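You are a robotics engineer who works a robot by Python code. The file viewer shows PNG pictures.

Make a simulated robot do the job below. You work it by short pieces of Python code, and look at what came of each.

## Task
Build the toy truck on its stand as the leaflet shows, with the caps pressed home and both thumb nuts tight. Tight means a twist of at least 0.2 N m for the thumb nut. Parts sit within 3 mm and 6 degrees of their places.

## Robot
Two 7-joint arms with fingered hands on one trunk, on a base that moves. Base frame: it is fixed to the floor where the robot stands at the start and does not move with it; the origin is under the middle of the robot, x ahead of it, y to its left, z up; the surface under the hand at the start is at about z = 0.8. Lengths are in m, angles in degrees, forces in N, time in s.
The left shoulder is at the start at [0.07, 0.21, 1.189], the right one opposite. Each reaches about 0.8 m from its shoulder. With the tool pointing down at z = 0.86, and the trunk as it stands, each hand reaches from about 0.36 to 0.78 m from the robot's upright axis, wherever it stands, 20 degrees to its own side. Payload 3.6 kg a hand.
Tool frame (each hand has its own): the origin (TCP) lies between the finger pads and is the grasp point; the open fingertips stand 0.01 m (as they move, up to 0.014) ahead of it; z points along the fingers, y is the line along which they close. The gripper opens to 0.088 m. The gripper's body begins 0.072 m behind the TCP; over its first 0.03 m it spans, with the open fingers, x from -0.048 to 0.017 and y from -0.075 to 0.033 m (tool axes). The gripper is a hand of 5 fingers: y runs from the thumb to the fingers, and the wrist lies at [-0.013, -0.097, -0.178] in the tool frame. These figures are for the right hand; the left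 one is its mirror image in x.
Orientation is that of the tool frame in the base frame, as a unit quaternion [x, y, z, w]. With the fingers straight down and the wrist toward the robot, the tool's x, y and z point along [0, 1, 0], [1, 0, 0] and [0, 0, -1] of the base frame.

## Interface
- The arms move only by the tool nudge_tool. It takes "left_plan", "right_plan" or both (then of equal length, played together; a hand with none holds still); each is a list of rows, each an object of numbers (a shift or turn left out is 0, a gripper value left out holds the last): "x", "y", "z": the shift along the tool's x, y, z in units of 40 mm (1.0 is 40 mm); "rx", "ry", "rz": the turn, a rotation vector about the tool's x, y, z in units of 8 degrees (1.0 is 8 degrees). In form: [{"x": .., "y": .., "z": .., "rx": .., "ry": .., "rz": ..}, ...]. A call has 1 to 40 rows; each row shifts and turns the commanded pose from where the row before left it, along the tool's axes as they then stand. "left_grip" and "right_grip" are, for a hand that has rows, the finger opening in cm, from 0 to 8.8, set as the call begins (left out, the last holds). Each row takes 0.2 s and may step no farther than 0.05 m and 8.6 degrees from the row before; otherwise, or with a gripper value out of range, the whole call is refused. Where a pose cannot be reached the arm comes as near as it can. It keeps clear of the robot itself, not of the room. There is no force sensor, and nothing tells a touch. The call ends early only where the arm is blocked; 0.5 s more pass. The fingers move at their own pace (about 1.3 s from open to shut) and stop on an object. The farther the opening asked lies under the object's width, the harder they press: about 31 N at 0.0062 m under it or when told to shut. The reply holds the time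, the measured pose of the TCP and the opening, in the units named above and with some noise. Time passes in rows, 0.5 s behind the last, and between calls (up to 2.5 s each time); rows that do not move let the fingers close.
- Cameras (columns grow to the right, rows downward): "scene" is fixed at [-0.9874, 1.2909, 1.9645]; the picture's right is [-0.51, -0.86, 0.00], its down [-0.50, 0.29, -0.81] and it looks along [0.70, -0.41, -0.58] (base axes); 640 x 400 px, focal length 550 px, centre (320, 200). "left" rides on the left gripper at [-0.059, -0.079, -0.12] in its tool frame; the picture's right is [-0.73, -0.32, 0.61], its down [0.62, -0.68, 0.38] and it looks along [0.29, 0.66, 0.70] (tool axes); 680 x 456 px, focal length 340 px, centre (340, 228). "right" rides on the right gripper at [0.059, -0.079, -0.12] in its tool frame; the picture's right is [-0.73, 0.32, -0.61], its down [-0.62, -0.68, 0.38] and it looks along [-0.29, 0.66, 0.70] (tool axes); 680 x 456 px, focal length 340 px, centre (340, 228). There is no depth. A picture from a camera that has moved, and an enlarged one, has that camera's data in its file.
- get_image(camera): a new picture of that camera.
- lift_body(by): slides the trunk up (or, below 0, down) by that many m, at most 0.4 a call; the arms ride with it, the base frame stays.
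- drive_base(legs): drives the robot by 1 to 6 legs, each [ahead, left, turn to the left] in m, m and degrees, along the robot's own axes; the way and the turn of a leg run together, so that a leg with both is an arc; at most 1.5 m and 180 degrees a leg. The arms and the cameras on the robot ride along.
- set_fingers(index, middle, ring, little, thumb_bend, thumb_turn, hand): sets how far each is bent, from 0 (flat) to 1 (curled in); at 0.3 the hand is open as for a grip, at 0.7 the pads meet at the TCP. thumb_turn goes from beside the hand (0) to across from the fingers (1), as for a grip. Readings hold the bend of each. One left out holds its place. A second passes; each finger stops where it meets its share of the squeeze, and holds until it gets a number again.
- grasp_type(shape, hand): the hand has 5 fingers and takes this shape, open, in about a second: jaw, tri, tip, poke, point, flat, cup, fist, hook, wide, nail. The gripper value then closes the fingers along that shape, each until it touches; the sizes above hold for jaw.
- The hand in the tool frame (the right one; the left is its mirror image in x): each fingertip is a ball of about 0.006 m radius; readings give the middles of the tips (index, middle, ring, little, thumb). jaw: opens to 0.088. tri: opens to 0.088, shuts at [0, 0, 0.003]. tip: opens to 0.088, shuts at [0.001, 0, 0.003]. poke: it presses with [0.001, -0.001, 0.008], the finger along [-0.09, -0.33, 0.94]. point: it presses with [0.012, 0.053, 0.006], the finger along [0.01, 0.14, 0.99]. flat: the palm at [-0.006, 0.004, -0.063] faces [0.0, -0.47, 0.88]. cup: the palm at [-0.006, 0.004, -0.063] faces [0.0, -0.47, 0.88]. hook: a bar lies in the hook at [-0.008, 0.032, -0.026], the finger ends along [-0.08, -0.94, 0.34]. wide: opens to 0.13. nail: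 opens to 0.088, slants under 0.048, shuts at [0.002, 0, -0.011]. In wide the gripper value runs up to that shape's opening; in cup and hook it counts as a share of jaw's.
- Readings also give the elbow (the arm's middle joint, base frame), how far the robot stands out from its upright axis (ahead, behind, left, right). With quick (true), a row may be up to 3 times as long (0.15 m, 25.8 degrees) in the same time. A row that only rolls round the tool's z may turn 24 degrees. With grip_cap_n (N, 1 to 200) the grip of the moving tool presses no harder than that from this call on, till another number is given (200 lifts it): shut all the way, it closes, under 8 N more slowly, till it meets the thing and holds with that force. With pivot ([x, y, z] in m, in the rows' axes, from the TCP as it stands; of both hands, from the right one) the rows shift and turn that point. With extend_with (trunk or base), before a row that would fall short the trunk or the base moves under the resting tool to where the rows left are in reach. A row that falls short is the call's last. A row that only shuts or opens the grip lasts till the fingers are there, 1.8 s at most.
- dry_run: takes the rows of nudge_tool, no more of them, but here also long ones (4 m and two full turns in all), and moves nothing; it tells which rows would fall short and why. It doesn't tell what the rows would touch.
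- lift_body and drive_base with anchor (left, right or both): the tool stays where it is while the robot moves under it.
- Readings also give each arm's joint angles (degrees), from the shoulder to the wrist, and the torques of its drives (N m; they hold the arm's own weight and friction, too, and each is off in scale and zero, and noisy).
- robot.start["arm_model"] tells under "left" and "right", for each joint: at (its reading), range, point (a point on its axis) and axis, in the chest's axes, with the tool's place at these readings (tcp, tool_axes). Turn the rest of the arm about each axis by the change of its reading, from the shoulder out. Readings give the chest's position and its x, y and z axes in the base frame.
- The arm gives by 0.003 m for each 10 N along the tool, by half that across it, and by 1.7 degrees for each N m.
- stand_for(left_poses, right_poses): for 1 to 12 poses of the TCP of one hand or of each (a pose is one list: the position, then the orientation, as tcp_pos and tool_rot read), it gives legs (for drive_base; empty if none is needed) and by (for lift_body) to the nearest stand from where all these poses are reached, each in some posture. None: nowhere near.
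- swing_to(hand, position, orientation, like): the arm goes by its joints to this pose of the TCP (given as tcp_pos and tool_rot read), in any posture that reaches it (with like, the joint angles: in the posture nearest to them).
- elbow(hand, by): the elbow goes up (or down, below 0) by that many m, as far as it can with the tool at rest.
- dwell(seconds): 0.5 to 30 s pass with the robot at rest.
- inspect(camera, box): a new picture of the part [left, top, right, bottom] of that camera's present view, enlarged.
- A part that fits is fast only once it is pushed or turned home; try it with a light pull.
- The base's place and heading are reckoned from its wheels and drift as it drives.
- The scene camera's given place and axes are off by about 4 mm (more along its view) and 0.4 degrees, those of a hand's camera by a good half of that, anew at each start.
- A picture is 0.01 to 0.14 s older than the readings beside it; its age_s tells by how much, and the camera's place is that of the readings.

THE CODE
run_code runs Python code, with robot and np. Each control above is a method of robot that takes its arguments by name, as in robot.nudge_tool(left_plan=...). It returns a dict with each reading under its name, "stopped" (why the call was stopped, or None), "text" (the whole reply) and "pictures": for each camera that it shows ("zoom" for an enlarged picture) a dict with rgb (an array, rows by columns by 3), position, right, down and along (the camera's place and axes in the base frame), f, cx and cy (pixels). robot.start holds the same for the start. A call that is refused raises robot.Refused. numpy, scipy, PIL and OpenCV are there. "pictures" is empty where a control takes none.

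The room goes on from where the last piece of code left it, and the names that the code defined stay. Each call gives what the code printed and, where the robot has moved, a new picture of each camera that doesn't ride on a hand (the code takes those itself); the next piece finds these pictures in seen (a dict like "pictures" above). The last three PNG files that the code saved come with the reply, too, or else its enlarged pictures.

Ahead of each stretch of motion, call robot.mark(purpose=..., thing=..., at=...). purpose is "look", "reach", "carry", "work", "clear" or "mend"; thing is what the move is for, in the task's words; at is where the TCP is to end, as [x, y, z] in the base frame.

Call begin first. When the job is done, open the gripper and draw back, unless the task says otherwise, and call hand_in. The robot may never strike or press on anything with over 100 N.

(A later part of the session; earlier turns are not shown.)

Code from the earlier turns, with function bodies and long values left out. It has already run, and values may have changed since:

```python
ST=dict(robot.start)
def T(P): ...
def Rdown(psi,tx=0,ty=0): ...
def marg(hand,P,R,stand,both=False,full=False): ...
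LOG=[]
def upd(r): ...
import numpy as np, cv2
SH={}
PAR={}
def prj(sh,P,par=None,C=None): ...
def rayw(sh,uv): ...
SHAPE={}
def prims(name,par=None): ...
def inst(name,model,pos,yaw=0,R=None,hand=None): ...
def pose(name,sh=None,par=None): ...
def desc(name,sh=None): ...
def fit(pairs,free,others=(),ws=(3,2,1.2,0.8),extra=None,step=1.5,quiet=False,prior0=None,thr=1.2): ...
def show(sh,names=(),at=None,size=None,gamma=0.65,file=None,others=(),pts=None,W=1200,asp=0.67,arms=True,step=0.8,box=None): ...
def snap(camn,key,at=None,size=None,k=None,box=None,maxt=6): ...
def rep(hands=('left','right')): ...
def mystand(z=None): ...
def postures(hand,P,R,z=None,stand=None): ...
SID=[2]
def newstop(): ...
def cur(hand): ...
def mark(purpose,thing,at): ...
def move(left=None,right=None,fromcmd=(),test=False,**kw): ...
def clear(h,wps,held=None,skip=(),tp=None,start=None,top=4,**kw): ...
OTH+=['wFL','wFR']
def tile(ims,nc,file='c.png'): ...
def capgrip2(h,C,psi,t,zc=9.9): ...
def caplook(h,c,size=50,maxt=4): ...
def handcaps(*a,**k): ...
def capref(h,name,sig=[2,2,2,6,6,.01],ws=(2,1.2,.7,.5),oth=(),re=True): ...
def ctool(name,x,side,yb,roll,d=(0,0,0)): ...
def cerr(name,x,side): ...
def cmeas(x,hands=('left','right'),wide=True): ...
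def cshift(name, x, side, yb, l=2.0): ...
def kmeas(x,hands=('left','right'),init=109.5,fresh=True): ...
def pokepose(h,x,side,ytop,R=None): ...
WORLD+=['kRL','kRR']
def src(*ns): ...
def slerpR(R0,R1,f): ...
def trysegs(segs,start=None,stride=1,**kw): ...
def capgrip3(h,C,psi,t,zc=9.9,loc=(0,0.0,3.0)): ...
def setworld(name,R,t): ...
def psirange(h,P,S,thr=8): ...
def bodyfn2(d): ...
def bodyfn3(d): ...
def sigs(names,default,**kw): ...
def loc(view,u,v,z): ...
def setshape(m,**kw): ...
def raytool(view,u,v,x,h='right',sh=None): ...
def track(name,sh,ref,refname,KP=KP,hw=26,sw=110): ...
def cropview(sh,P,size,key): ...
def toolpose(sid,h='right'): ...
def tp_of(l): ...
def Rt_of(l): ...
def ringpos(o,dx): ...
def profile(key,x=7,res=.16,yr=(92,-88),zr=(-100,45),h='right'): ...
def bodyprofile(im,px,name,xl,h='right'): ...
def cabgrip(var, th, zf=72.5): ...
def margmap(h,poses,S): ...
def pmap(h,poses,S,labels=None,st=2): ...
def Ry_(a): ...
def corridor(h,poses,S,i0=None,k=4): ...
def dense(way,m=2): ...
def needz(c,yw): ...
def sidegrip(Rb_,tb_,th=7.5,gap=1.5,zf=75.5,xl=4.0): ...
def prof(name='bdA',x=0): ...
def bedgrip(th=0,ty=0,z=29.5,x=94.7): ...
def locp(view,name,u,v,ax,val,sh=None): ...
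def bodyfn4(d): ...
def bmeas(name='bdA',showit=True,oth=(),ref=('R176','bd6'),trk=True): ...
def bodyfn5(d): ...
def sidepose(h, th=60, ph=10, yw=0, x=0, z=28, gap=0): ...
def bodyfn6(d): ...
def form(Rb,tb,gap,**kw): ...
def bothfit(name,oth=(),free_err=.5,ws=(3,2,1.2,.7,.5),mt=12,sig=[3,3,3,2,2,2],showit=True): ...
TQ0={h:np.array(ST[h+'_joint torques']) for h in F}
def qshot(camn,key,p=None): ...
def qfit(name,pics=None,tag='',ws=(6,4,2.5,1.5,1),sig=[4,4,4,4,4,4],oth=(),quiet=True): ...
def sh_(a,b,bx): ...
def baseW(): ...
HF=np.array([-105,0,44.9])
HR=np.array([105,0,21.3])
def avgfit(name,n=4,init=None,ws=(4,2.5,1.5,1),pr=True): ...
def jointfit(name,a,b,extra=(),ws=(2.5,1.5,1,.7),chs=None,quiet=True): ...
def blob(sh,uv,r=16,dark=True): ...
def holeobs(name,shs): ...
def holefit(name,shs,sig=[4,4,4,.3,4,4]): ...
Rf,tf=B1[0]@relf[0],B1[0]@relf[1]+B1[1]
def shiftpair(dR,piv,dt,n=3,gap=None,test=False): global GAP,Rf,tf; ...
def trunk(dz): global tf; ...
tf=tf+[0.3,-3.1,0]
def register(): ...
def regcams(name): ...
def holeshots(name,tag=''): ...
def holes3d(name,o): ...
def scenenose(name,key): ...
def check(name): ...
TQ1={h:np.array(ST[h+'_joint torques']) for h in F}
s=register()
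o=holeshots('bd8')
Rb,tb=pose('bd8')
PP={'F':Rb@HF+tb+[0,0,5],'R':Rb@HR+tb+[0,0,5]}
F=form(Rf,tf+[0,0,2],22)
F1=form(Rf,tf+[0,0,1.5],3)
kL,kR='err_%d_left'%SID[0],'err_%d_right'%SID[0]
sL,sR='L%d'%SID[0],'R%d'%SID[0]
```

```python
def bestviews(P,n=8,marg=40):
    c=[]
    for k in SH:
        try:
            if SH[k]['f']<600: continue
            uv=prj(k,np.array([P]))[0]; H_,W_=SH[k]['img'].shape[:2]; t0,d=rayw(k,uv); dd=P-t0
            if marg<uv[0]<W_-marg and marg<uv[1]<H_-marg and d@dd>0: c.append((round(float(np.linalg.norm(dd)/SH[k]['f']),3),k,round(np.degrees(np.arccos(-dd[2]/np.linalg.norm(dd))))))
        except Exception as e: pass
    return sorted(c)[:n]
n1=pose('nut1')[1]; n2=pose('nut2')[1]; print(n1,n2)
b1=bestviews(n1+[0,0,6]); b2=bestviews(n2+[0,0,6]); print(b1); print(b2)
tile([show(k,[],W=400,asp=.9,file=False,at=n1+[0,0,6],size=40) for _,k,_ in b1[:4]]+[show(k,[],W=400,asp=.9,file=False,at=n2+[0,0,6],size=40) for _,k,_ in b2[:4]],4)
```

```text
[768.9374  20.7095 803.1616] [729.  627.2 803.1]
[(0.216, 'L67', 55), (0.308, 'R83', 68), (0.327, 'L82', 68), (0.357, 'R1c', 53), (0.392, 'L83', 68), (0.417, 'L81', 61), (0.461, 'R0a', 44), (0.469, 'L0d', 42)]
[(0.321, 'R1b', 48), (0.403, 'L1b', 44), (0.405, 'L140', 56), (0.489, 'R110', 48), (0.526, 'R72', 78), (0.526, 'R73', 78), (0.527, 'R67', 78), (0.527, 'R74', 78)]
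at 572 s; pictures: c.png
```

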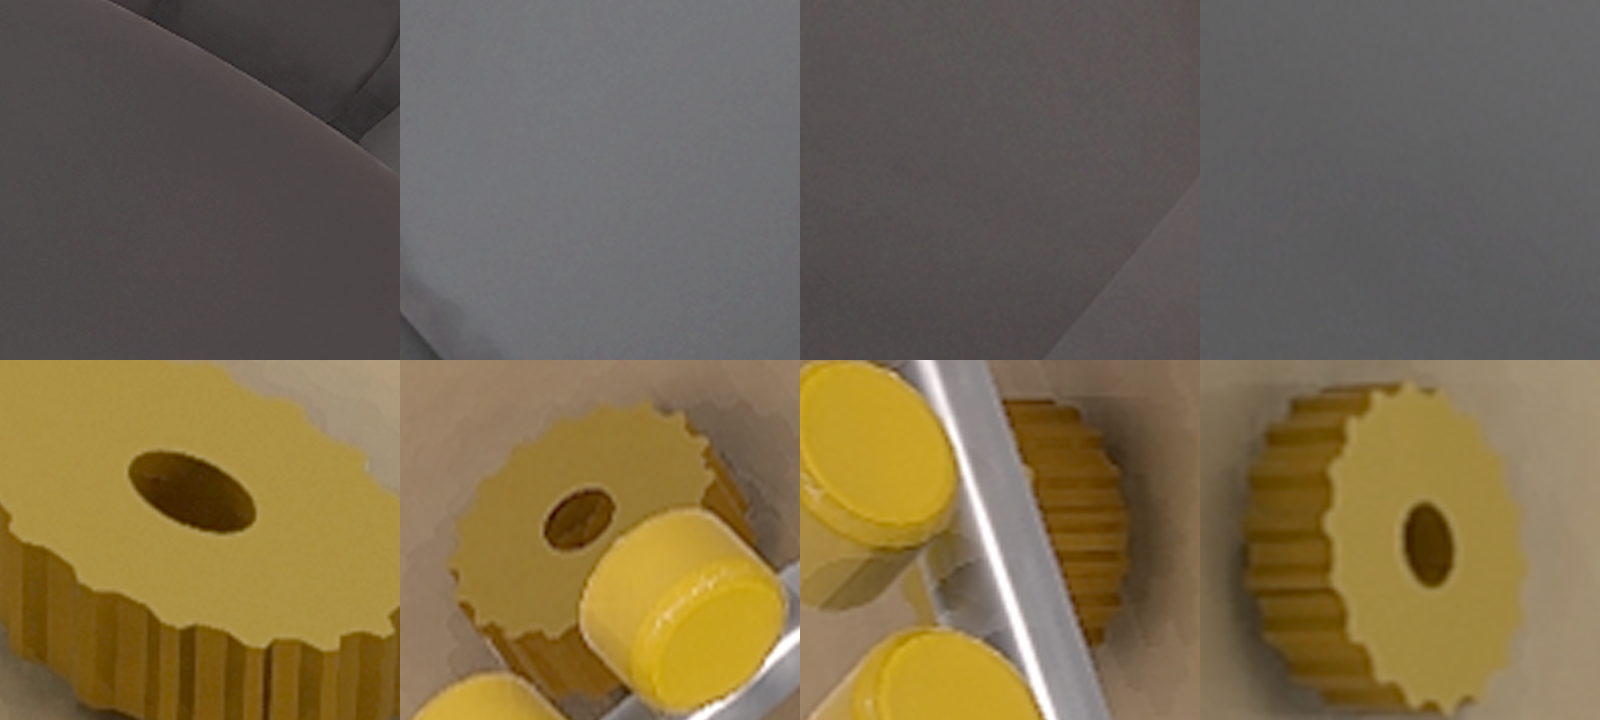

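```python
b1=bestviews(n1+[0,0,6],n=30); b2=bestviews(n2+[0,0,6],n=30)
def isbrass(k,P):
    uv=prj(k,np.array([P]))[0].astype(int); c=SH[k]['img'][uv[1]-3:uv[1]+4,uv[0]-3:uv[0]+4].reshape(-1,3).mean(0); return c[0]>1.6*c[2] and c[1]>1.3*c[2]
b1=[b for b in b1 if isbrass(b[1],n1+[0,0,6])]; b2=[b for b in b2 if isbrass(b[1],n2+[0,0,6])]; print(b1,b2)
sel1=sorted(b1,key=lambda b:-b[2])[:4]; sel2=sorted(b2,key=lambda b:-b[2])[:4]
tile([show(k,['nut1'],W=400,asp=.9,file=False,at=n1+[0,0,6],size=45,step=2) for _,k,_ in sel1]+[show(k,['nut2'],W=400,asp=.9,file=False,at=n2+[0,0,6],size=45,step=2) for _,k,_ in sel2],4)
import os; print(sorted(f for f in os.listdir('.') if f.endswith('.png'))[:80]); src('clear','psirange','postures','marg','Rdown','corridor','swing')
```

```text
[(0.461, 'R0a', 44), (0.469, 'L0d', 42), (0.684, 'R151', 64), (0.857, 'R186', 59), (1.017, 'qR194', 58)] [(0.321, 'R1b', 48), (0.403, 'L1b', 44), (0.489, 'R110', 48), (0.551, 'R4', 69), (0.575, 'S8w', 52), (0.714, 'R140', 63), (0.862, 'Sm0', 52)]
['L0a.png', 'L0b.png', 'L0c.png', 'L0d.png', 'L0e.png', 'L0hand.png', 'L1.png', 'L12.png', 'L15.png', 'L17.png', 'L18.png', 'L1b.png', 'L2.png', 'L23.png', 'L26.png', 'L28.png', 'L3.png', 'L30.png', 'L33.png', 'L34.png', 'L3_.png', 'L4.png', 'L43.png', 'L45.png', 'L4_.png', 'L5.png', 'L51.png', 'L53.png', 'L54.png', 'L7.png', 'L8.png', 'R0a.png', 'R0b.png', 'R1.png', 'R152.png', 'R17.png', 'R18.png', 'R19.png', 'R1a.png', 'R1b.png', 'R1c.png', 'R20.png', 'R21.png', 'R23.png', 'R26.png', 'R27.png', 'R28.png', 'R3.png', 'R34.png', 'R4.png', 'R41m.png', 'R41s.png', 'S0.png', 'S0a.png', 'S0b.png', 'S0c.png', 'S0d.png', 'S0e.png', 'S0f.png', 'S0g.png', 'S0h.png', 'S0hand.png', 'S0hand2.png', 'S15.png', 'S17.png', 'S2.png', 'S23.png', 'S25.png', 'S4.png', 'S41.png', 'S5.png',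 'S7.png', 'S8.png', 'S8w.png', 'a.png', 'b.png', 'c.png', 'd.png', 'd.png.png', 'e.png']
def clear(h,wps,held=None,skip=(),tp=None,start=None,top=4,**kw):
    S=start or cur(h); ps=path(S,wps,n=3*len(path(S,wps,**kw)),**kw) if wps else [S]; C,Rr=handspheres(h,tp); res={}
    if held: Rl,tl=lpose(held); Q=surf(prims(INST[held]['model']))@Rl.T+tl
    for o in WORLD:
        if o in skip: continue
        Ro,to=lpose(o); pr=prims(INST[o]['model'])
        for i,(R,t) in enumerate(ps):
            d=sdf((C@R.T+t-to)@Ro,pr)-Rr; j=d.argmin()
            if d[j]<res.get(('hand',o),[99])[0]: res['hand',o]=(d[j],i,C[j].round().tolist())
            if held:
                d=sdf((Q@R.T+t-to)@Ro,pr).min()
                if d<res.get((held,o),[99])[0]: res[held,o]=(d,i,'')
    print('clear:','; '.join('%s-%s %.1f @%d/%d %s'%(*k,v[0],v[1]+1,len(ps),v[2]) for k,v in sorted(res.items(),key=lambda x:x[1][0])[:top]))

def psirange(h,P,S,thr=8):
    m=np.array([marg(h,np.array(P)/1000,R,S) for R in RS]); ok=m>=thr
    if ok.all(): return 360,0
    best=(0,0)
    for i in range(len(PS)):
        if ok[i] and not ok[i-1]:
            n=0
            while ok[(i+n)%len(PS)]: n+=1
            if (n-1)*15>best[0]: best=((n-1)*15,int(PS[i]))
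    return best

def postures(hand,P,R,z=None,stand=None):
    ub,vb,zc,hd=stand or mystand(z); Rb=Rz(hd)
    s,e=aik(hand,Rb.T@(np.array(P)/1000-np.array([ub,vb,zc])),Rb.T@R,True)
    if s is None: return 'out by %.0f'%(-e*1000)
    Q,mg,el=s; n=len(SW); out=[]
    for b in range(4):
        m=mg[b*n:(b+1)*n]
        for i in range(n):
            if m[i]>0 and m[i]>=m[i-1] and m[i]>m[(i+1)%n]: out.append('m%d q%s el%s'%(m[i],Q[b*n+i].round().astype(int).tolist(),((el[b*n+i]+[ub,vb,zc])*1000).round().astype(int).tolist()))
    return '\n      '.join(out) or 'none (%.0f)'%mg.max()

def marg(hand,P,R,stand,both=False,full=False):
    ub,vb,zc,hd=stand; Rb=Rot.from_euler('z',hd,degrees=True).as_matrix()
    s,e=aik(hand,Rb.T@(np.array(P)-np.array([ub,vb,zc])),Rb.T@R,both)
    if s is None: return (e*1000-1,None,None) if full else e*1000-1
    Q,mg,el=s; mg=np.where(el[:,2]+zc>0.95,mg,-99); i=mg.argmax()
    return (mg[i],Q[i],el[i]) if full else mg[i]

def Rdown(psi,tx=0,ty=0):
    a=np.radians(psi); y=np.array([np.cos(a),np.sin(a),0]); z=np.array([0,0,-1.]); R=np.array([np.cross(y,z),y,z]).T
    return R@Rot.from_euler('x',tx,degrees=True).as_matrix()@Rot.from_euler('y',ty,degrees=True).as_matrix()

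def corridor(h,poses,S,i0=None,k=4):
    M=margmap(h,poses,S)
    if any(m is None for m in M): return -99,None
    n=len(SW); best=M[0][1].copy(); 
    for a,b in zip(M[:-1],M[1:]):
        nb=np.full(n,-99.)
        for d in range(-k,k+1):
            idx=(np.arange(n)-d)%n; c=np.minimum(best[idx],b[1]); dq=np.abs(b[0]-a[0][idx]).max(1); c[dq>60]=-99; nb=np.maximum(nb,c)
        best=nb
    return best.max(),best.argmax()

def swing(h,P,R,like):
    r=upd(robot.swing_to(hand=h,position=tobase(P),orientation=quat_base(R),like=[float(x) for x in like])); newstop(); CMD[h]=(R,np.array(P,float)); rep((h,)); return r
at 572 s; pictures: c.png
```

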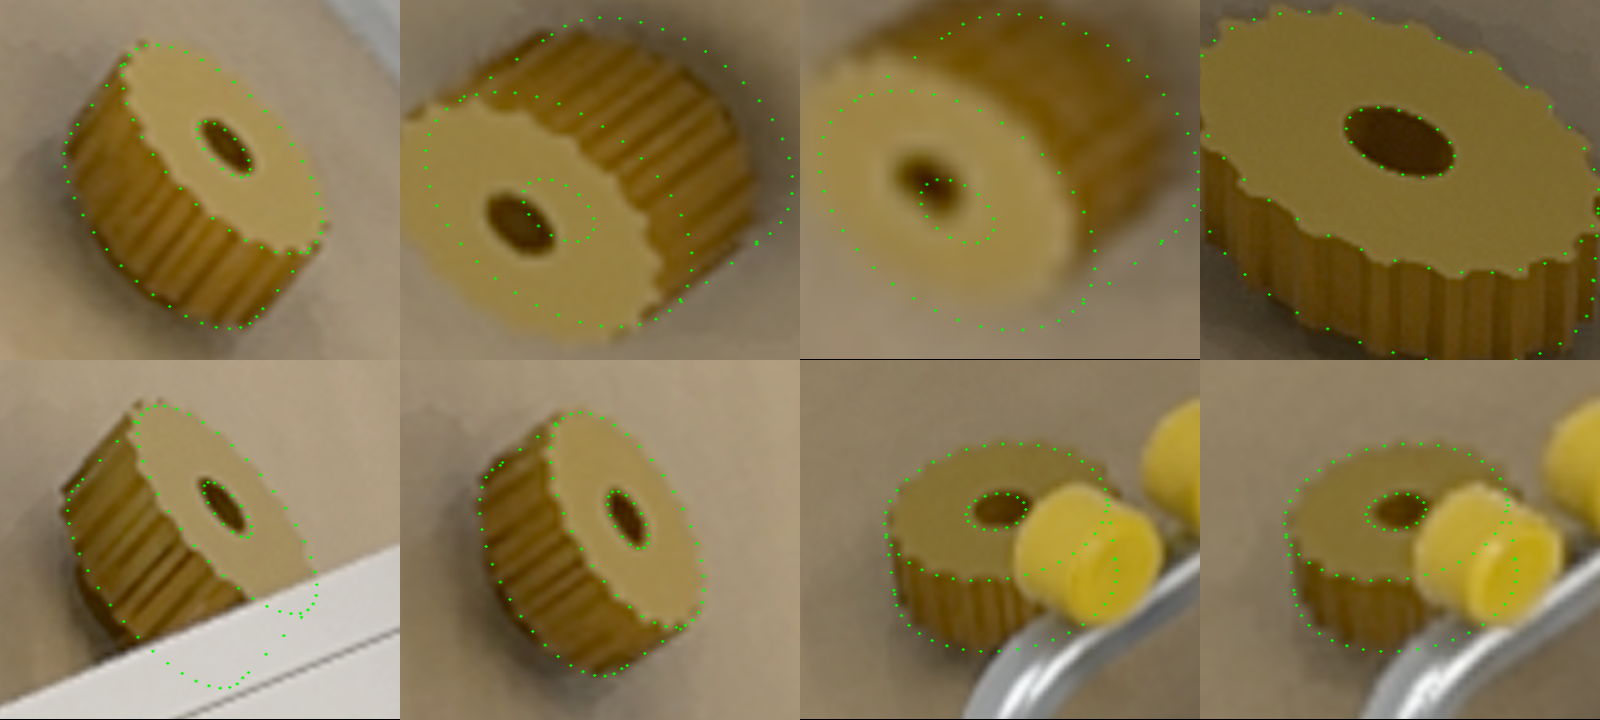

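```python
for h in('left','right'):
    seen_=set()
    for i,l in enumerate(LOG):
        if l.get(h+'_shape')=='tri':
            w=round(l[h+'_grip_width']*1000/2)*2
            if w in seen_: continue
            seen_.add(w); print(h,i,round(l[h+'_grip_width']*1000,1),(np.array(l[h+'_fingertips'])*1000).round(1).tolist(),l[h+'_bend'])
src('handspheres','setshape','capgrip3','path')
print([ (n,np.round(np.array(globals()[n])*1000,1).tolist()) for n in ('TPR','TPL','TPRo','TPLo','TPtip')]); print(WORLD); print(prims('bobs'))
```

```text
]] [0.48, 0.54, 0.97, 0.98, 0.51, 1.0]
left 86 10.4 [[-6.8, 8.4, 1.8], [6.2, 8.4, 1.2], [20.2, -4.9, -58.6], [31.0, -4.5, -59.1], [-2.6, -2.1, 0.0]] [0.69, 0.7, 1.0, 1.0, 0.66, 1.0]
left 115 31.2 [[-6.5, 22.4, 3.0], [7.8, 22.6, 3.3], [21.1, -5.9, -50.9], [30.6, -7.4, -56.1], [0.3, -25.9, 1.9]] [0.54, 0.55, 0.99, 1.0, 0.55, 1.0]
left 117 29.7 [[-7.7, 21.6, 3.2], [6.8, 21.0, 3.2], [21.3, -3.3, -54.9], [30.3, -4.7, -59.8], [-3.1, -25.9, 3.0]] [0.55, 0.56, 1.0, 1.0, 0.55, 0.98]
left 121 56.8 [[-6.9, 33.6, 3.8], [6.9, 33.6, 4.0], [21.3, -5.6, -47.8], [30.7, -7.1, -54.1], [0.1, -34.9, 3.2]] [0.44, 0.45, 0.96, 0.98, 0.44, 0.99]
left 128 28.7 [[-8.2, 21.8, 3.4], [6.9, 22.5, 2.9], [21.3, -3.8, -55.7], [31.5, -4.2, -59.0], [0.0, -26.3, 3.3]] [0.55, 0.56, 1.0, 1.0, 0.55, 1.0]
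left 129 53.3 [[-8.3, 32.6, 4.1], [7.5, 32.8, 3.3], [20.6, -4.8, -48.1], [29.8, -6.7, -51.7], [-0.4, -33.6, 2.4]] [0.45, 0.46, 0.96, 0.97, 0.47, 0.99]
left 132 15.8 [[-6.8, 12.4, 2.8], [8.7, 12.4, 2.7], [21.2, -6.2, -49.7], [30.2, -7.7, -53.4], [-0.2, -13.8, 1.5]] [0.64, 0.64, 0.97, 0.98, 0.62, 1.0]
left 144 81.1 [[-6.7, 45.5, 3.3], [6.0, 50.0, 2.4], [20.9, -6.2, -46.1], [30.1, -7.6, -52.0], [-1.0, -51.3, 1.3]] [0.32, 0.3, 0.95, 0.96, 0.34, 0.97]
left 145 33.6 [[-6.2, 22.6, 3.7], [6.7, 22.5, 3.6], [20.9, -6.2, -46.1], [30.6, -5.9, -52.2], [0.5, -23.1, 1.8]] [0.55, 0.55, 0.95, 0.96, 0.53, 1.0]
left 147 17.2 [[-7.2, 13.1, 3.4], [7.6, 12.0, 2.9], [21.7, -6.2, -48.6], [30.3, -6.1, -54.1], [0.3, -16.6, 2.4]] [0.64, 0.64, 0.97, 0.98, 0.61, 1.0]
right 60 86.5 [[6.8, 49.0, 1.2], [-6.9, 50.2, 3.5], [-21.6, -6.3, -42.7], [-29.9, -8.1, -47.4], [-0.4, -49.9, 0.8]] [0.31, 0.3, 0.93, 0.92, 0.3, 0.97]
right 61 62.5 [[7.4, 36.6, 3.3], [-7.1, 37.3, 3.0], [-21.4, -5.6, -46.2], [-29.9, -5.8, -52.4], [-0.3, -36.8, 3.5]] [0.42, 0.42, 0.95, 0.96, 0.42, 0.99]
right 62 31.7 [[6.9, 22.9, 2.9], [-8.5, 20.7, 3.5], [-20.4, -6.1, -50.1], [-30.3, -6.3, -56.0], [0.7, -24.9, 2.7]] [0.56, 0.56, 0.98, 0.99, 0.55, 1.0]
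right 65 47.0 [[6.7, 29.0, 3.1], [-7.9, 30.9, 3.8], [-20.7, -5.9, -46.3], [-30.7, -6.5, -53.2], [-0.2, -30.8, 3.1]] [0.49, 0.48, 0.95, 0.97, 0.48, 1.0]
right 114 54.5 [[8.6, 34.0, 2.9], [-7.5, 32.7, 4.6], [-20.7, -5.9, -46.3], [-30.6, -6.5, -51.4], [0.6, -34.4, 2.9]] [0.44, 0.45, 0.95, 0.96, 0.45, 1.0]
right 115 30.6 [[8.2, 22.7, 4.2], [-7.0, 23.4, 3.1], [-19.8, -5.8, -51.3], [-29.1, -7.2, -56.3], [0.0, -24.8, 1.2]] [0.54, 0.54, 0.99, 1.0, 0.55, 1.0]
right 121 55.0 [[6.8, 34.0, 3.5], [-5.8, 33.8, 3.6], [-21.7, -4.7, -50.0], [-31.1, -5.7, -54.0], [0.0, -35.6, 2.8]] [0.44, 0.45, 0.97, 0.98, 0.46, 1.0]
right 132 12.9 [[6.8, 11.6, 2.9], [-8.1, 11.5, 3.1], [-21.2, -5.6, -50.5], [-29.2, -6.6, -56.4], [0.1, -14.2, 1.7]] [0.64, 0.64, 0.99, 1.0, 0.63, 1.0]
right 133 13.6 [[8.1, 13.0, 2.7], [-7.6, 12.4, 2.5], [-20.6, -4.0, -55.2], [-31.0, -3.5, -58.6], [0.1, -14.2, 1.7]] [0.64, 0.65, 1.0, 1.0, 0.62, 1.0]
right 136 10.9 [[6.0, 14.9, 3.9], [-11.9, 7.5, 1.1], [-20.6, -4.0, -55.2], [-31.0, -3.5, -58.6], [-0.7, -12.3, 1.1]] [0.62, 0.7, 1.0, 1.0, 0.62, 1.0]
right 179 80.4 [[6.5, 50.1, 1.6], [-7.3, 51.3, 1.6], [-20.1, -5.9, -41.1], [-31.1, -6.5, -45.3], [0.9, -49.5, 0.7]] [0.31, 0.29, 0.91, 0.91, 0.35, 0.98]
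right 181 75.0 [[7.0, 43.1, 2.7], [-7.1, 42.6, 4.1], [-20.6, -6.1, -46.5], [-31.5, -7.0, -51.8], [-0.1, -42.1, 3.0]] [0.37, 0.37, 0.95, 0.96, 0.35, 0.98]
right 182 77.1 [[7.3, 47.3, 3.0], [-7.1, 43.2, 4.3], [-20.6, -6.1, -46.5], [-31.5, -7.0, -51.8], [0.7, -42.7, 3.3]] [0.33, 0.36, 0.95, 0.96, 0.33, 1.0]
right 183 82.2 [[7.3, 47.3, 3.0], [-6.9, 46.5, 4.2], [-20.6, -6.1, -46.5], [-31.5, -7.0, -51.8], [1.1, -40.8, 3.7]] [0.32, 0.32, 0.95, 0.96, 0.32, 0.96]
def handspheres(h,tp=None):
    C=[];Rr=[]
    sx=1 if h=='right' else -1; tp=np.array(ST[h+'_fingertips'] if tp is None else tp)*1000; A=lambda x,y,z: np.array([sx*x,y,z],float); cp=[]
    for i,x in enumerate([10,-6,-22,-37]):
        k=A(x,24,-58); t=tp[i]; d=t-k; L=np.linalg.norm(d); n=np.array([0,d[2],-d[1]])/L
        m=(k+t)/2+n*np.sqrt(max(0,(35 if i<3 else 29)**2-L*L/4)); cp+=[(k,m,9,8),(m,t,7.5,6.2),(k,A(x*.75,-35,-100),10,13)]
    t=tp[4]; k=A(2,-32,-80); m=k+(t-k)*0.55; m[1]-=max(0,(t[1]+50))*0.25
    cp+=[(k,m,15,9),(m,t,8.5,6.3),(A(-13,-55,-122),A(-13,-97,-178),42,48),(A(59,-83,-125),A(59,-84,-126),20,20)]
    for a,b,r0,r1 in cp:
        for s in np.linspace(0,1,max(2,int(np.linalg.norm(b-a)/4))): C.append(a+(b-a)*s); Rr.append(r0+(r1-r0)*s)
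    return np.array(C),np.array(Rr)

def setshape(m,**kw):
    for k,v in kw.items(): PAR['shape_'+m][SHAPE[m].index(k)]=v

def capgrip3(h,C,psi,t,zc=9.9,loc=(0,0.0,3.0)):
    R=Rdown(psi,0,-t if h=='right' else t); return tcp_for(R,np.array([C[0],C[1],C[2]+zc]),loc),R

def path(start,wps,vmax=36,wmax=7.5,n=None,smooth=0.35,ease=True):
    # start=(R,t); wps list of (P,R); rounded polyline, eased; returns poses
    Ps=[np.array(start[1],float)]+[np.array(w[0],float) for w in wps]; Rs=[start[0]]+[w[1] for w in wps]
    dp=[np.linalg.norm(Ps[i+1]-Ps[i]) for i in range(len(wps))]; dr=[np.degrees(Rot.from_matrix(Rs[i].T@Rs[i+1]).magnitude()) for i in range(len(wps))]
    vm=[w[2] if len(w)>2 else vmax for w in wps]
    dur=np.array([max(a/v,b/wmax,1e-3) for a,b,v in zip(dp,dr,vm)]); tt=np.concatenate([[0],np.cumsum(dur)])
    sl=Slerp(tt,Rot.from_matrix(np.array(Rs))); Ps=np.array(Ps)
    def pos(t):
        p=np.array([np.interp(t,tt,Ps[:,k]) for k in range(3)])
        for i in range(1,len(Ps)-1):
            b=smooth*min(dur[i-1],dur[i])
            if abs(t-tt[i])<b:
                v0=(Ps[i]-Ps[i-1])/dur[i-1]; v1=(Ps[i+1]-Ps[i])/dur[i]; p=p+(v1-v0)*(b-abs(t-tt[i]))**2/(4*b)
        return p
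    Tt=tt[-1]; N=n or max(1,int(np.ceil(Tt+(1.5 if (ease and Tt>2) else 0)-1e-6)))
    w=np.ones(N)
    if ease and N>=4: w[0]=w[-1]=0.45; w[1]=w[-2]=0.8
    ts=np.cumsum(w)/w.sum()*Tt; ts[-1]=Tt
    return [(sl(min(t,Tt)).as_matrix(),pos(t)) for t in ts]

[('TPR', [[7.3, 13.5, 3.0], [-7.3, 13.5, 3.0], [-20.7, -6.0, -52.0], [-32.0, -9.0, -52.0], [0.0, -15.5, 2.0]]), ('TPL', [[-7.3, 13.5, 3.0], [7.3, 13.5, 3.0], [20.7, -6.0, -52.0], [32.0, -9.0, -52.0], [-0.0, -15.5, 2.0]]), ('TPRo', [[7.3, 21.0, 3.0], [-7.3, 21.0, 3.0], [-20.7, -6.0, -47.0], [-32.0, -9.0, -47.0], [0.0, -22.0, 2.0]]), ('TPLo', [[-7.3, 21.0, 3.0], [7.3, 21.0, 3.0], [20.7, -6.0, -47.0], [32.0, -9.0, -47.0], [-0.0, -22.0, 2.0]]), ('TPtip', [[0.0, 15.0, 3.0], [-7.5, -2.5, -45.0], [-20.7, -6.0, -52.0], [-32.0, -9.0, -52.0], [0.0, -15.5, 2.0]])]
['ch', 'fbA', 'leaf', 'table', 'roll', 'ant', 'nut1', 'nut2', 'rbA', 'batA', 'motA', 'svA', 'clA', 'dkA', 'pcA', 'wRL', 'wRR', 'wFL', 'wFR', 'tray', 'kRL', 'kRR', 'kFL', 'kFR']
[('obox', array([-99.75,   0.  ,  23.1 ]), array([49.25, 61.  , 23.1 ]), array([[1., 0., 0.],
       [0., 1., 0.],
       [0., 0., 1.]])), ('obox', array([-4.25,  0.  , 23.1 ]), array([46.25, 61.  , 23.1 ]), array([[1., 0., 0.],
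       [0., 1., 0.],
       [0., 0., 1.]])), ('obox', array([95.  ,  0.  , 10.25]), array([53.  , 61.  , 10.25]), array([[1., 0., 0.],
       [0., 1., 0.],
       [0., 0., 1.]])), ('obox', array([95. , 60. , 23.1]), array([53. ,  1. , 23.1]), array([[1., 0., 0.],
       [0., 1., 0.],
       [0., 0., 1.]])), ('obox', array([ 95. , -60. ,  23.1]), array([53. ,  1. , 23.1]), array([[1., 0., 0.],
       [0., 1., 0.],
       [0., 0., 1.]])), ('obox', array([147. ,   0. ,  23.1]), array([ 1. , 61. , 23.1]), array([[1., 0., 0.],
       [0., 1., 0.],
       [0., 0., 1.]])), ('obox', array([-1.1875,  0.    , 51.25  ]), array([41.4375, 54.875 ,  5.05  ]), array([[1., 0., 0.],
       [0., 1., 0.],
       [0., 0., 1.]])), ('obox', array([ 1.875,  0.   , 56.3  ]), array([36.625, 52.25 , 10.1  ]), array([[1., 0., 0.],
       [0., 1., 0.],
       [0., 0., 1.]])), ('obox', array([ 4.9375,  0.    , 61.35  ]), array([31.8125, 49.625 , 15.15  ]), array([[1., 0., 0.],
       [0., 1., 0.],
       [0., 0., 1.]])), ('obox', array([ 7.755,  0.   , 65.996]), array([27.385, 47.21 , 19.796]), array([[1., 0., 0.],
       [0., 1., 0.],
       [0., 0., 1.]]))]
at 572 s; pictures: none, as the robot has not moved
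```

```python
inst('bo','bobs',[418.7,262.4,891.4],R=np.eye(3))
if 'bo' not in WORLD: WORLD.append('bo')
def triT(h,w): 
    s=1 if h=='right' else -1; y=w/2+5.5
    return np.array([[7.2*s,y,3.2],[-7.2*s,y,3.2],[-20.7*s,-6,-47],[-31*s,-7,-52],[0,-y-.5,2.4]])/1000
NZ=811.2
print(mystand())
for h,N in(('left',n2),('right',n1)):
    print(h,'psi',list(range(-60,61,15)))
    for z in (1.08,1.11,1.14,1.17,1.2):
        st=mystand(z); print(z,[int(marg(h,np.array([N[0],N[1],NZ])/1000,Rdown(p),st)) for p in range(-60,61,15)],[int(marg(h,np.array([N[0],N[1],NZ+70])/1000,Rdown(p),st)) for p in range(-60,61,15)])
    for p in range(-45,46,15):
        R=Rdown(p); P=np.array([N[0],N[1],NZ]); print(p,end=' '); clear(h,[(P,R)],start=(R,P+[0,0,150]),tp=triT(h,42),skip=('nut1','nut2','table'))
```

```text
(np.float64(0.0443721389154483), np.float64(0.2464594962424215), np.float64(1.319), 2.6000000000000014)
left psi [-60, -45, -30, -15, 0, 15, 30, 45, 60]
1.08 [-52, -27, -3, 38, 40, 37, 31, 24, 19] [-46, -20, 25, 34, 36, 31, 26, 21, 14]
1.11 [-57, -32, -8, 34, 43, 40, 34, 27, 20] [-47, -22, 23, 36, 37, 34, 28, 23, 16]
1.14 [-63, -38, -15, 27, 39, 42, 36, 29, 23] [-50, -25, -2, 38, 39, 36, 30, 23, 18]
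1.17 [-70, -46, -23, -4, 33, 39, 38, 32, -4] [-55, -30, -6, 35, 42, 39, 33, 26, 20]
1.2 [-79, -55, -32, -14, 20, 30, 30, 21, -13] [-60, -36, -13, 29, 41, 41, 36, 28, 21]
-45 clear: hand-roll 21.6 @18/18 [-59.0, -83.0, -125.0]; hand-ant 43.2 @18/18 [13.0, -97.0, -178.0]; hand-leaf 73.6 @1/18 [-9.0, 42.0, -28.0]
-30 clear: hand-roll 15.9 @18/18 [13.0, -55.0, -122.0]; hand-ant 54.8 @18/18 [13.0, -97.0, -178.0]; hand-leaf 82.4 @1/18 [-9.0, 42.0, -28.0]
-15 clear: hand-roll 9.4 @18/18 [13.0, -55.0, -122.0]; hand-ant 74.3 @18/18 [13.0, -94.0, -174.0]; hand-leaf 81.8 @18/18 [-59.0, -83.0, -125.0]
0 clear: hand-roll 6.2 @18/18 [13.0, -55.0, -122.0]; hand-leaf 56.8 @18/18 [-59.0, -83.0, -125.0]; hand-ant 95.5 @18/18 [13.0, -81.0, -157.0]
15 clear: hand-roll 5.9 @18/18 [13.0, -55.0, -122.0]; hand-leaf 31.7 @18/18 [-59.0, -83.0, -125.0]
30 clear: hand-leaf 8.3 @18/18 [-59.0, -83.0, -125.0]; hand-roll 11.6 @18/18 [13.0, -55.0, -122.0]
45 clear: hand-leaf -4.9 @17/18 [-59.0, -84.0, -126.0]; hand-roll 21.5 @18/18 [13.0, -55.0, -122.0]
right psi [-60, -45, -30, -15, 0, 15, 30, 45, 60]
1.08 [12, 20, 25, 32, 38, 41, 37, -5, -28] [9, 15, 23, 27, 32, 36, 35, 23, -22]
1.11 [-5, 20, 28, 34, 39, 43, 33, -10, -33] [10, 17, 23, 29, 35, 37, 35, 20, -24]
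1.14 [-11, 23, 30, 35, 42, 39, 25, -17, -40] [11, 19, 24, 32, 38, 40, 38, -3, -27]
1.17 [-19, -1, 32, 39, 39, 32, -5, -25, -48] [-3, 20, 27, 34, 39, 42, 34, -8, -32]
1.2 [-29, -11, 24, 31, 30, 20, -15, -34, -57] [-9, 22, 29, 35, 41, 41, 28, -14, -38]
-45 clear: hand-leaf -20.7 @8/18 [59.0, -83.0, -125.0]
-30 clear: hand-leaf -20.5 @13/18 [59.0, -83.0, -125.0]
-15 clear: hand-leaf -19.6 @18/18 [59.0, -83.0, -125.0]
0 clear: hand-leaf -1.3 @18/18 [59.0, -83.0, -125.0]
15 clear: hand-leaf 22.6 @18/18 [59.0, -83.0, -125.0]
30 clear: hand-leaf 42.2 @18/18 [8.0, 33.0, -10.0]
45 clear: hand-leaf 36.8 @18/18 [8.0, 33.0, -10.0]
at 572 s; pictures: none, as the robot has not moved
```

```python
DZ=179.
RL2,RR1=Rdown(-10),Rdown(15)
HL=np.array([n2[0],n2[1],NZ+60]); HR1=np.array([n1[0],n1[1],NZ+60])
Rl,tl=cur('left'); Rr_,tr=cur('right')
wl=[(np.array([450,400,1015.]),slerpR(Rl,RL2,.2)),(np.array([600,570,1060.]),slerpR(Rl,RL2,.7)),(HL+[0,0,DZ],RL2)]
wr=[(np.array([455,125,1015.]),slerpR(Rr_,RR1,.2)),(np.array([620,30,1060.]),slerpR(Rr_,RR1,.7)),(HR1+[0,0,DZ],RR1)]
clear('left',wl); clear('right',wr)
move(left=wl,right=wr,test=True)
print(postures('left',HL+[0,0,DZ],RL2)); print(postures('right',HR1+[0,0,DZ],RR1))
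```

```text
clear: hand-bo 23.2 @1/54 [10.0, 50.0, 4.0]; hand-wFL 30.8 @1/54 [36.0, 49.0, -16.0]; hand-table 35.6 @54/54 [37.0, 50.0, -45.0]; hand-wRL 45.4 @2/54 [-5.0, 49.0, 2.0]
clear: hand-table -6.6 @54/54 [-37.0, 50.0, -45.0]; hand-bo 24.8 @1/54 [-10.0, 50.0, 3.0]; hand-wFR 39.4 @1/54 [-36.0, 46.0, -16.0]; hand-wRR 42.2 @2/54 [4.0, 50.0, 2.0]
n=18 every row is in reach
m21 q[92, -1, 120, 44, -77, -52, -70] el[420, 476, 1314]
      m40 q[85, 39, -102, 44, 105, -40, -11] el[368, 626, 1291]
      m21 q[92, -1, 120, 44, 103, 52, 110] el[420, 476, 1314]
      m13 q[58, 24, -14, 44, -142, 67, 158] el[368, 576, 1195]
      m10 q[95, 35, -130, 44, -46, 32, 161] el[378, 614, 1323]
m13 q[97, -9, 134, 50, -89, -41, -65] el[419, 66, 1338]
      m11 q[67, -12, 55, 50, -28, -69, -45] el[400, 75, 1215]
      m41 q[86, 32, -102, 50, 92, -40, 7] el[386, -102, 1292]
      m13 q[97, -9, 134, 50, 91, 41, 115] el[419, 66, 1338]
      m11 q[67, -12, 55, 50, 152, 69, 135] el[400, 75, 1215]
      m5 q[56, 12, -6, 50, -158, 70, 164] el[379, -24, 1176]
at 572 s; pictures: scene
```

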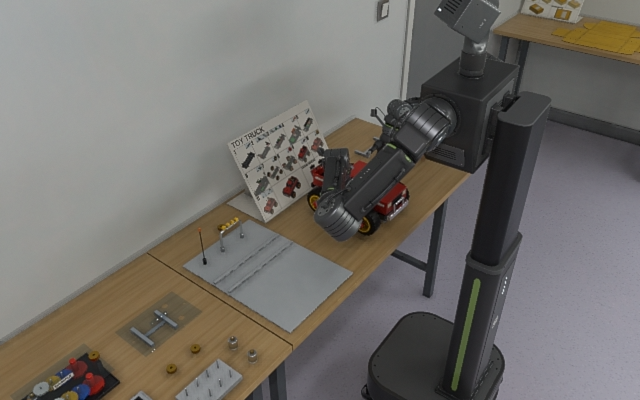

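```python
print(prims('table'))
HR1=np.array([n1[0]-45,n1[1]-5,NZ+62]); HL=np.array([n2[0]+5,n2[1],NZ+75])
wl=[(np.array([450,400,1015.]),slerpR(Rl,RL2,.2)),(np.array([600,570,1070.]),slerpR(Rl,RL2,.7)),(HL+[0,0,DZ],RL2)]
wr=[(np.array([455,125,1015.]),slerpR(Rr_,RR1,.2)),(np.array([600,30,1060.]),slerpR(Rr_,RR1,.7)),(HR1+[0,0,DZ],RR1)]
clear('left',wl); clear('right',wr)
clear('left',[(HL,RL2)],start=(RL2,HL+[0,0,DZ]),tp=triT('left',88)); clear('right',[(HR1,RR1)],start=(RR1,HR1+[0,0,DZ]),tp=triT('right',88))
clear('right',[(np.array([n1[0],n1[1],NZ+5]),RR1)],start=(RR1,HR1),tp=triT('right',36),skip=['nut1'])
```

```text
[('obox', array([519.  , 590.  , 785.15]), array([311.  , 910.  ,  15.15]), array([[1., 0., 0.],
       [0., 1., 0.],
       [0., 0., 1.]])), ('obox', array([470. , 682.5, 803. ]), array([220. , 147.5,   3. ]), array([[1., 0., 0.],
       [0., 1., 0.],
       [0., 0., 1.]])), ('obox', array([ 864.,  550., 1000.]), array([  36.,  950., 1000.]), array([[1., 0., 0.],
       [0., 1., 0.],
       [0., 0., 1.]]))]
clear: hand-bo 23.2 @1/54 [10.0, 50.0, 4.0]; hand-table 30.6 @54/54 [37.0, 50.0, -45.0]; hand-wFL 30.8 @1/54 [36.0, 49.0, -16.0]; hand-wRL 45.4 @2/54 [-5.0, 49.0, 2.0]
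clear: hand-bo 24.8 @1/54 [-10.0, 50.0, 3.0]; hand-table 38.4 @54/54 [-37.0, 50.0, -45.0]; hand-wFR 39.4 @1/54 [-36.0, 46.0, -16.0]; hand-wRR 42.2 @2/54 [4.0, 50.0, 2.0]
clear: hand-roll 34.5 @19/21 [0.0, -50.0, 2.0]; hand-table 37.8 @1/21 [7.0, 50.0, 3.0]; hand-nut2 71.7 @21/21 [0.0, -50.0, 2.0]; hand-leaf 91.6 @4/21 [-9.0, 47.0, -32.0]
clear: hand-leaf 44.8 @5/21 [9.0, 47.0, -32.0]; hand-table 48.2 @1/21 [-7.0, 50.0, 3.0]; hand-nut1 50.7 @21/21 [-7.0, 50.0, 3.0]
clear: hand-table 6.5 @12/12 [7.0, 24.0, 3.0]; hand-leaf 24.1 @12/12 [59.0, -83.0, -125.0]
at 572 s; pictures: none, as the robot has not moved
```

```python
mark('reach','thumb nuts',[n2[0],n2[1],NZ])
move(left=wl,right=wr)
upd(robot.grasp_type(shape='tri',hand='left')); upd(robot.grasp_type(shape='tri',hand='right'))
print(ST['left_elbow'],ST['right_elbow'],(T(ST['left_elbow'])*1000).round(),(T(ST['right_elbow'])*1000).round())
newstop()
```

```text
left rows 18 at [ 734.4  626.5 1065.4] off [ 0.4 -0.7  0.2] deg [-0.21 -0.2   0.1 ] w 81.8 q [70.7, 38.0, -59.6, 46.5, 72.7, -55.3, -9.8]
right rows 18 at [ 724.4   16.3 1053.2] off [0.5 0.6 1. ] deg [ 0.03 -0.47  0.  ] w 85.1 q [68.9, 41.5, -69.1, 70.6, 63.2, -54.5, 16.1]
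stop 202 t 576.9 chest z 1.316
[0.0836, 0.7188, 1.2459] [0.3867, 0.009, 1.2365] [ 343.  637. 1246.] [ 363. -135. 1236.]
at 580 s; pictures: scene
```

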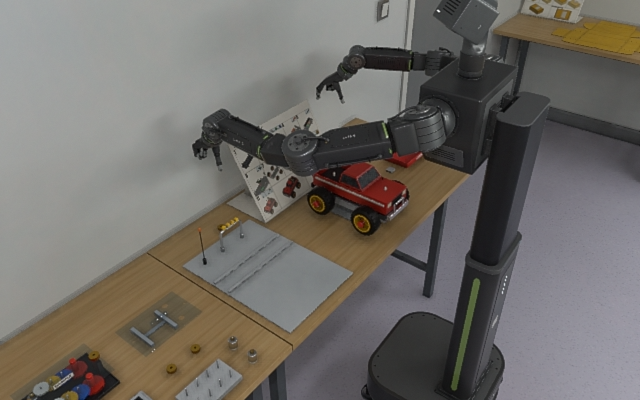

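```python
snap('left','L%d'%SID[0],maxt=4); snap('right','R%d'%SID[0],maxt=4); s0=SID[0]
upd(robot.lift_body(by=-0.177)); newstop(); rep()
sL,sR='L%d'%SID[0],'R%d'%SID[0]
snap('left',sL,at=n2+[0,0,6],size=110,maxt=4); snap('right',sR,at=n1+[0,0,6],size=110,maxt=4)
tile([show('L%d'%s0,['nut2','roll','ant'],W=800,file=False,step=3),show('R%d'%s0,['nut1'],W=800,file=False,step=3),show(sL,['nut2','roll'],W=800,file=False,step=2),show(sR,['nut1'],W=800,file=False,step=2)],2)
```

```text
left [734.4 626.4 889.6] psi -10.0 z [ 0.0045 -0.0038 -1.    ] w 80.6 q [70.6, 37.9, -59.3, 46.3, 72.5, -55.3, -10.0]
right [725.   16.  876.8] psi 15.1 z [ 0.0067 -0.0011 -1.    ] w 85.1 q [68.6, 41.2, -68.6, 70.2, 62.9, -54.5, 15.8]
t 587.4 chest z 1.1405
at 589 s; pictures: scene
```

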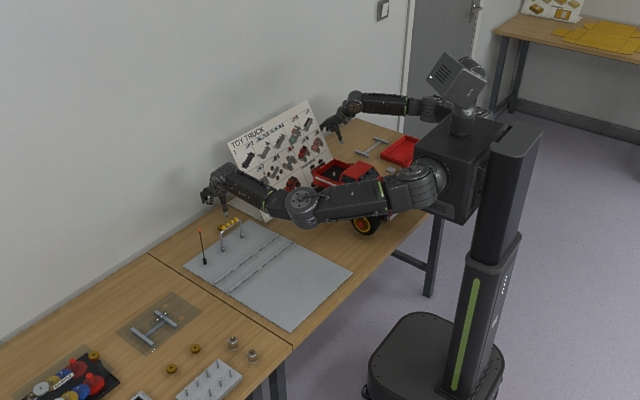

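```python
print(os.getcwd(),os.path.getmtime('c.png'))
print(tile([show('L%d'%s0,['nut2','roll','ant'],W=800,file=False,step=3),show('R%d'%s0,['nut1'],W=800,file=False,step=3),show(sL,['nut2','roll'],W=800,file=False,step=2),show(sR,['nut1'],W=800,file=False,step=2)],2))
print(os.path.getmtime('c.png'),os.path.getsize('c.png'))
```

```text
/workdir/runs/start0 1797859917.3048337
(800, 1054)
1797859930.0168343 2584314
at 589 s; pictures: none, as the robot has not moved
```

```python
tile([show(sL+'_',['nut2','roll'],W=680,file=False,step=3),show(sR+'_',['nut1'],W=680,file=False,step=3),show(sL,['nut2'],W=680,asp=.6,at=n2+[0,0,6],size=60,file=False,step=2),show(sR,['nut1'],W=680,asp=.6,at=n1+[0,0,6],size=60,file=False,step=2)],2)
```

```text
at 589 s; pictures: c.png
```

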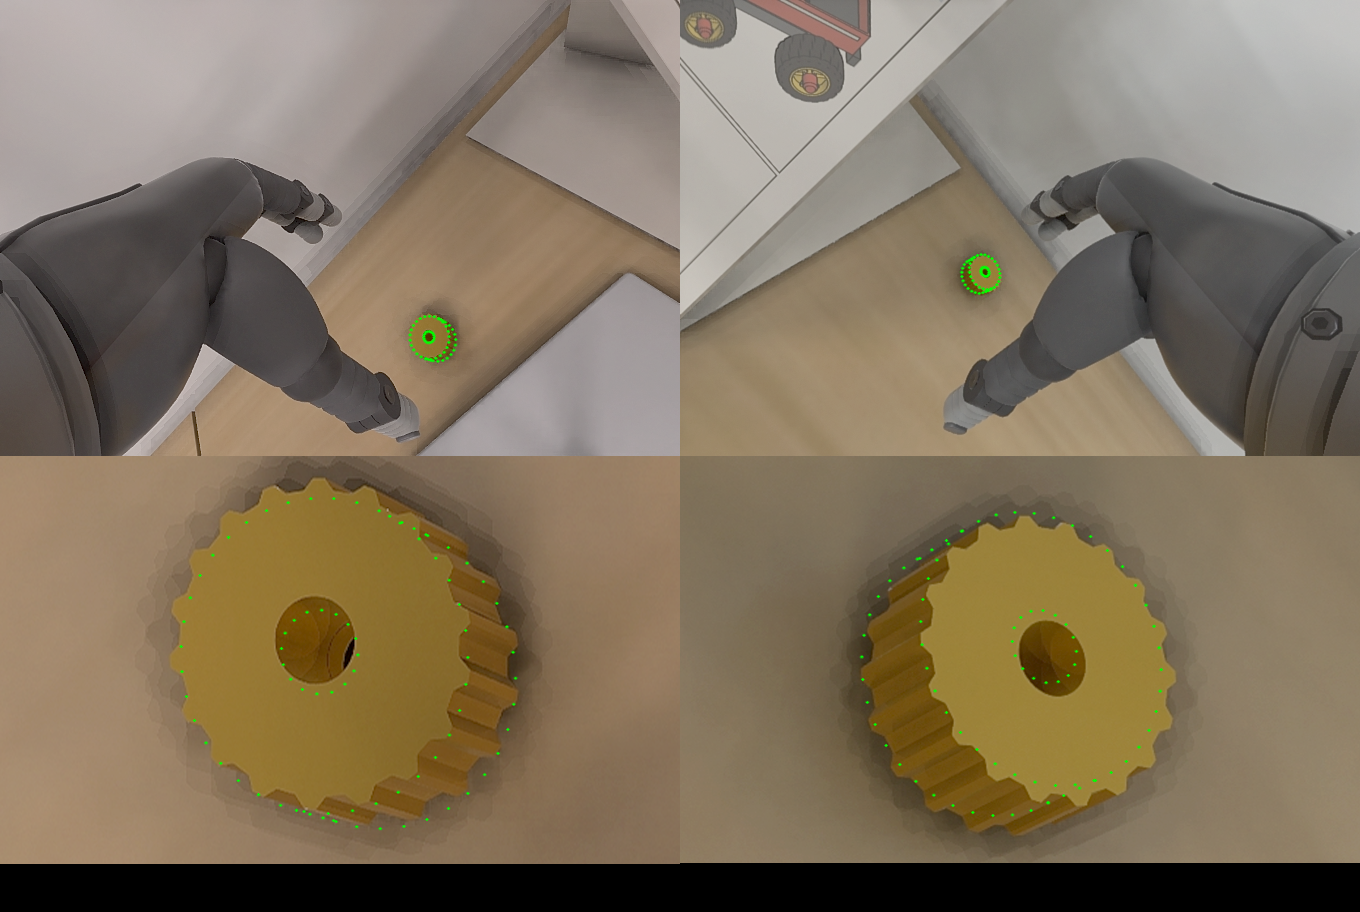

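```python
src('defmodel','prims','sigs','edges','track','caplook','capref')
import linecache
print(prims('nut'),SHAPE.get('nut'),PAR.get('shape_nut'))
print([n for n in ('MODELS','MOD','MD') if n in globals()])
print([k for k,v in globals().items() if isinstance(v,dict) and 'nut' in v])
```

```text
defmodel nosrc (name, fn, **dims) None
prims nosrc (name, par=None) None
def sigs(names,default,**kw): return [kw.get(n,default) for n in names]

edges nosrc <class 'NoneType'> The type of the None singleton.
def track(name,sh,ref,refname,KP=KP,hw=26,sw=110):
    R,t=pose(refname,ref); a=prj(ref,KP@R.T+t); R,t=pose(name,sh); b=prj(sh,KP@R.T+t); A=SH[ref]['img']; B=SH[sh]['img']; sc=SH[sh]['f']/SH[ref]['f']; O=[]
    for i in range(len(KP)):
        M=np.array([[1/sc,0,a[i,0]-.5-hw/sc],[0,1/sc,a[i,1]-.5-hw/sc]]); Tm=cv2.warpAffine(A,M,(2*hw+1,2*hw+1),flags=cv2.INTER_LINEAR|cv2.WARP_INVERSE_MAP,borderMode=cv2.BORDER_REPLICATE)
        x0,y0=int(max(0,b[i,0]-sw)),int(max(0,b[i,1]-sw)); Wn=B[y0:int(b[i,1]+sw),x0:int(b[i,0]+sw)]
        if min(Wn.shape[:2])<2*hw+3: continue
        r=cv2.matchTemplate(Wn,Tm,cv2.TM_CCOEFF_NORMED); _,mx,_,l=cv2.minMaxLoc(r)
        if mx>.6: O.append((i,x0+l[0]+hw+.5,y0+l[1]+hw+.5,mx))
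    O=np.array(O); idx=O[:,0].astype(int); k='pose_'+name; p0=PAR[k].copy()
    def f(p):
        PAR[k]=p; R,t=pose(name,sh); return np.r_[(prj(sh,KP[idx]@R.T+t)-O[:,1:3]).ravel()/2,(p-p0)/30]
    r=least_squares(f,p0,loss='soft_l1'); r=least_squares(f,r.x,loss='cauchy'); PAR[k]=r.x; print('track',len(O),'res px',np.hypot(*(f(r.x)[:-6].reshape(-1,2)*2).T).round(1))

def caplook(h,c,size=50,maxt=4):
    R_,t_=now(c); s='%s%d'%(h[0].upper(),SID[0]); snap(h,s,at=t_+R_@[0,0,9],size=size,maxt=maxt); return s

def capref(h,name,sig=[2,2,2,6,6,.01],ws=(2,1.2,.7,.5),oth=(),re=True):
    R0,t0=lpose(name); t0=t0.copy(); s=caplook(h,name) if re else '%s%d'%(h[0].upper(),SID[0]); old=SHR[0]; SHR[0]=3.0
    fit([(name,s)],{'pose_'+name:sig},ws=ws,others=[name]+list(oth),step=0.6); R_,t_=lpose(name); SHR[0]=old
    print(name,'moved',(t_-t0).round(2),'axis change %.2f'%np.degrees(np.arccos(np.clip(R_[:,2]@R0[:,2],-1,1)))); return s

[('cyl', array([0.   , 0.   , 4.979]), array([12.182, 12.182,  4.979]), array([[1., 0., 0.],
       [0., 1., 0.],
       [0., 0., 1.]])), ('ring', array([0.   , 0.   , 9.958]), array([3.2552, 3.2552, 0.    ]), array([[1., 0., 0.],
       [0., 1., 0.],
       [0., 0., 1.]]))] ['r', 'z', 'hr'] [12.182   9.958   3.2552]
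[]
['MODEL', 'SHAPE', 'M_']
at 589 s; pictures: none, as the robot has not moved
```

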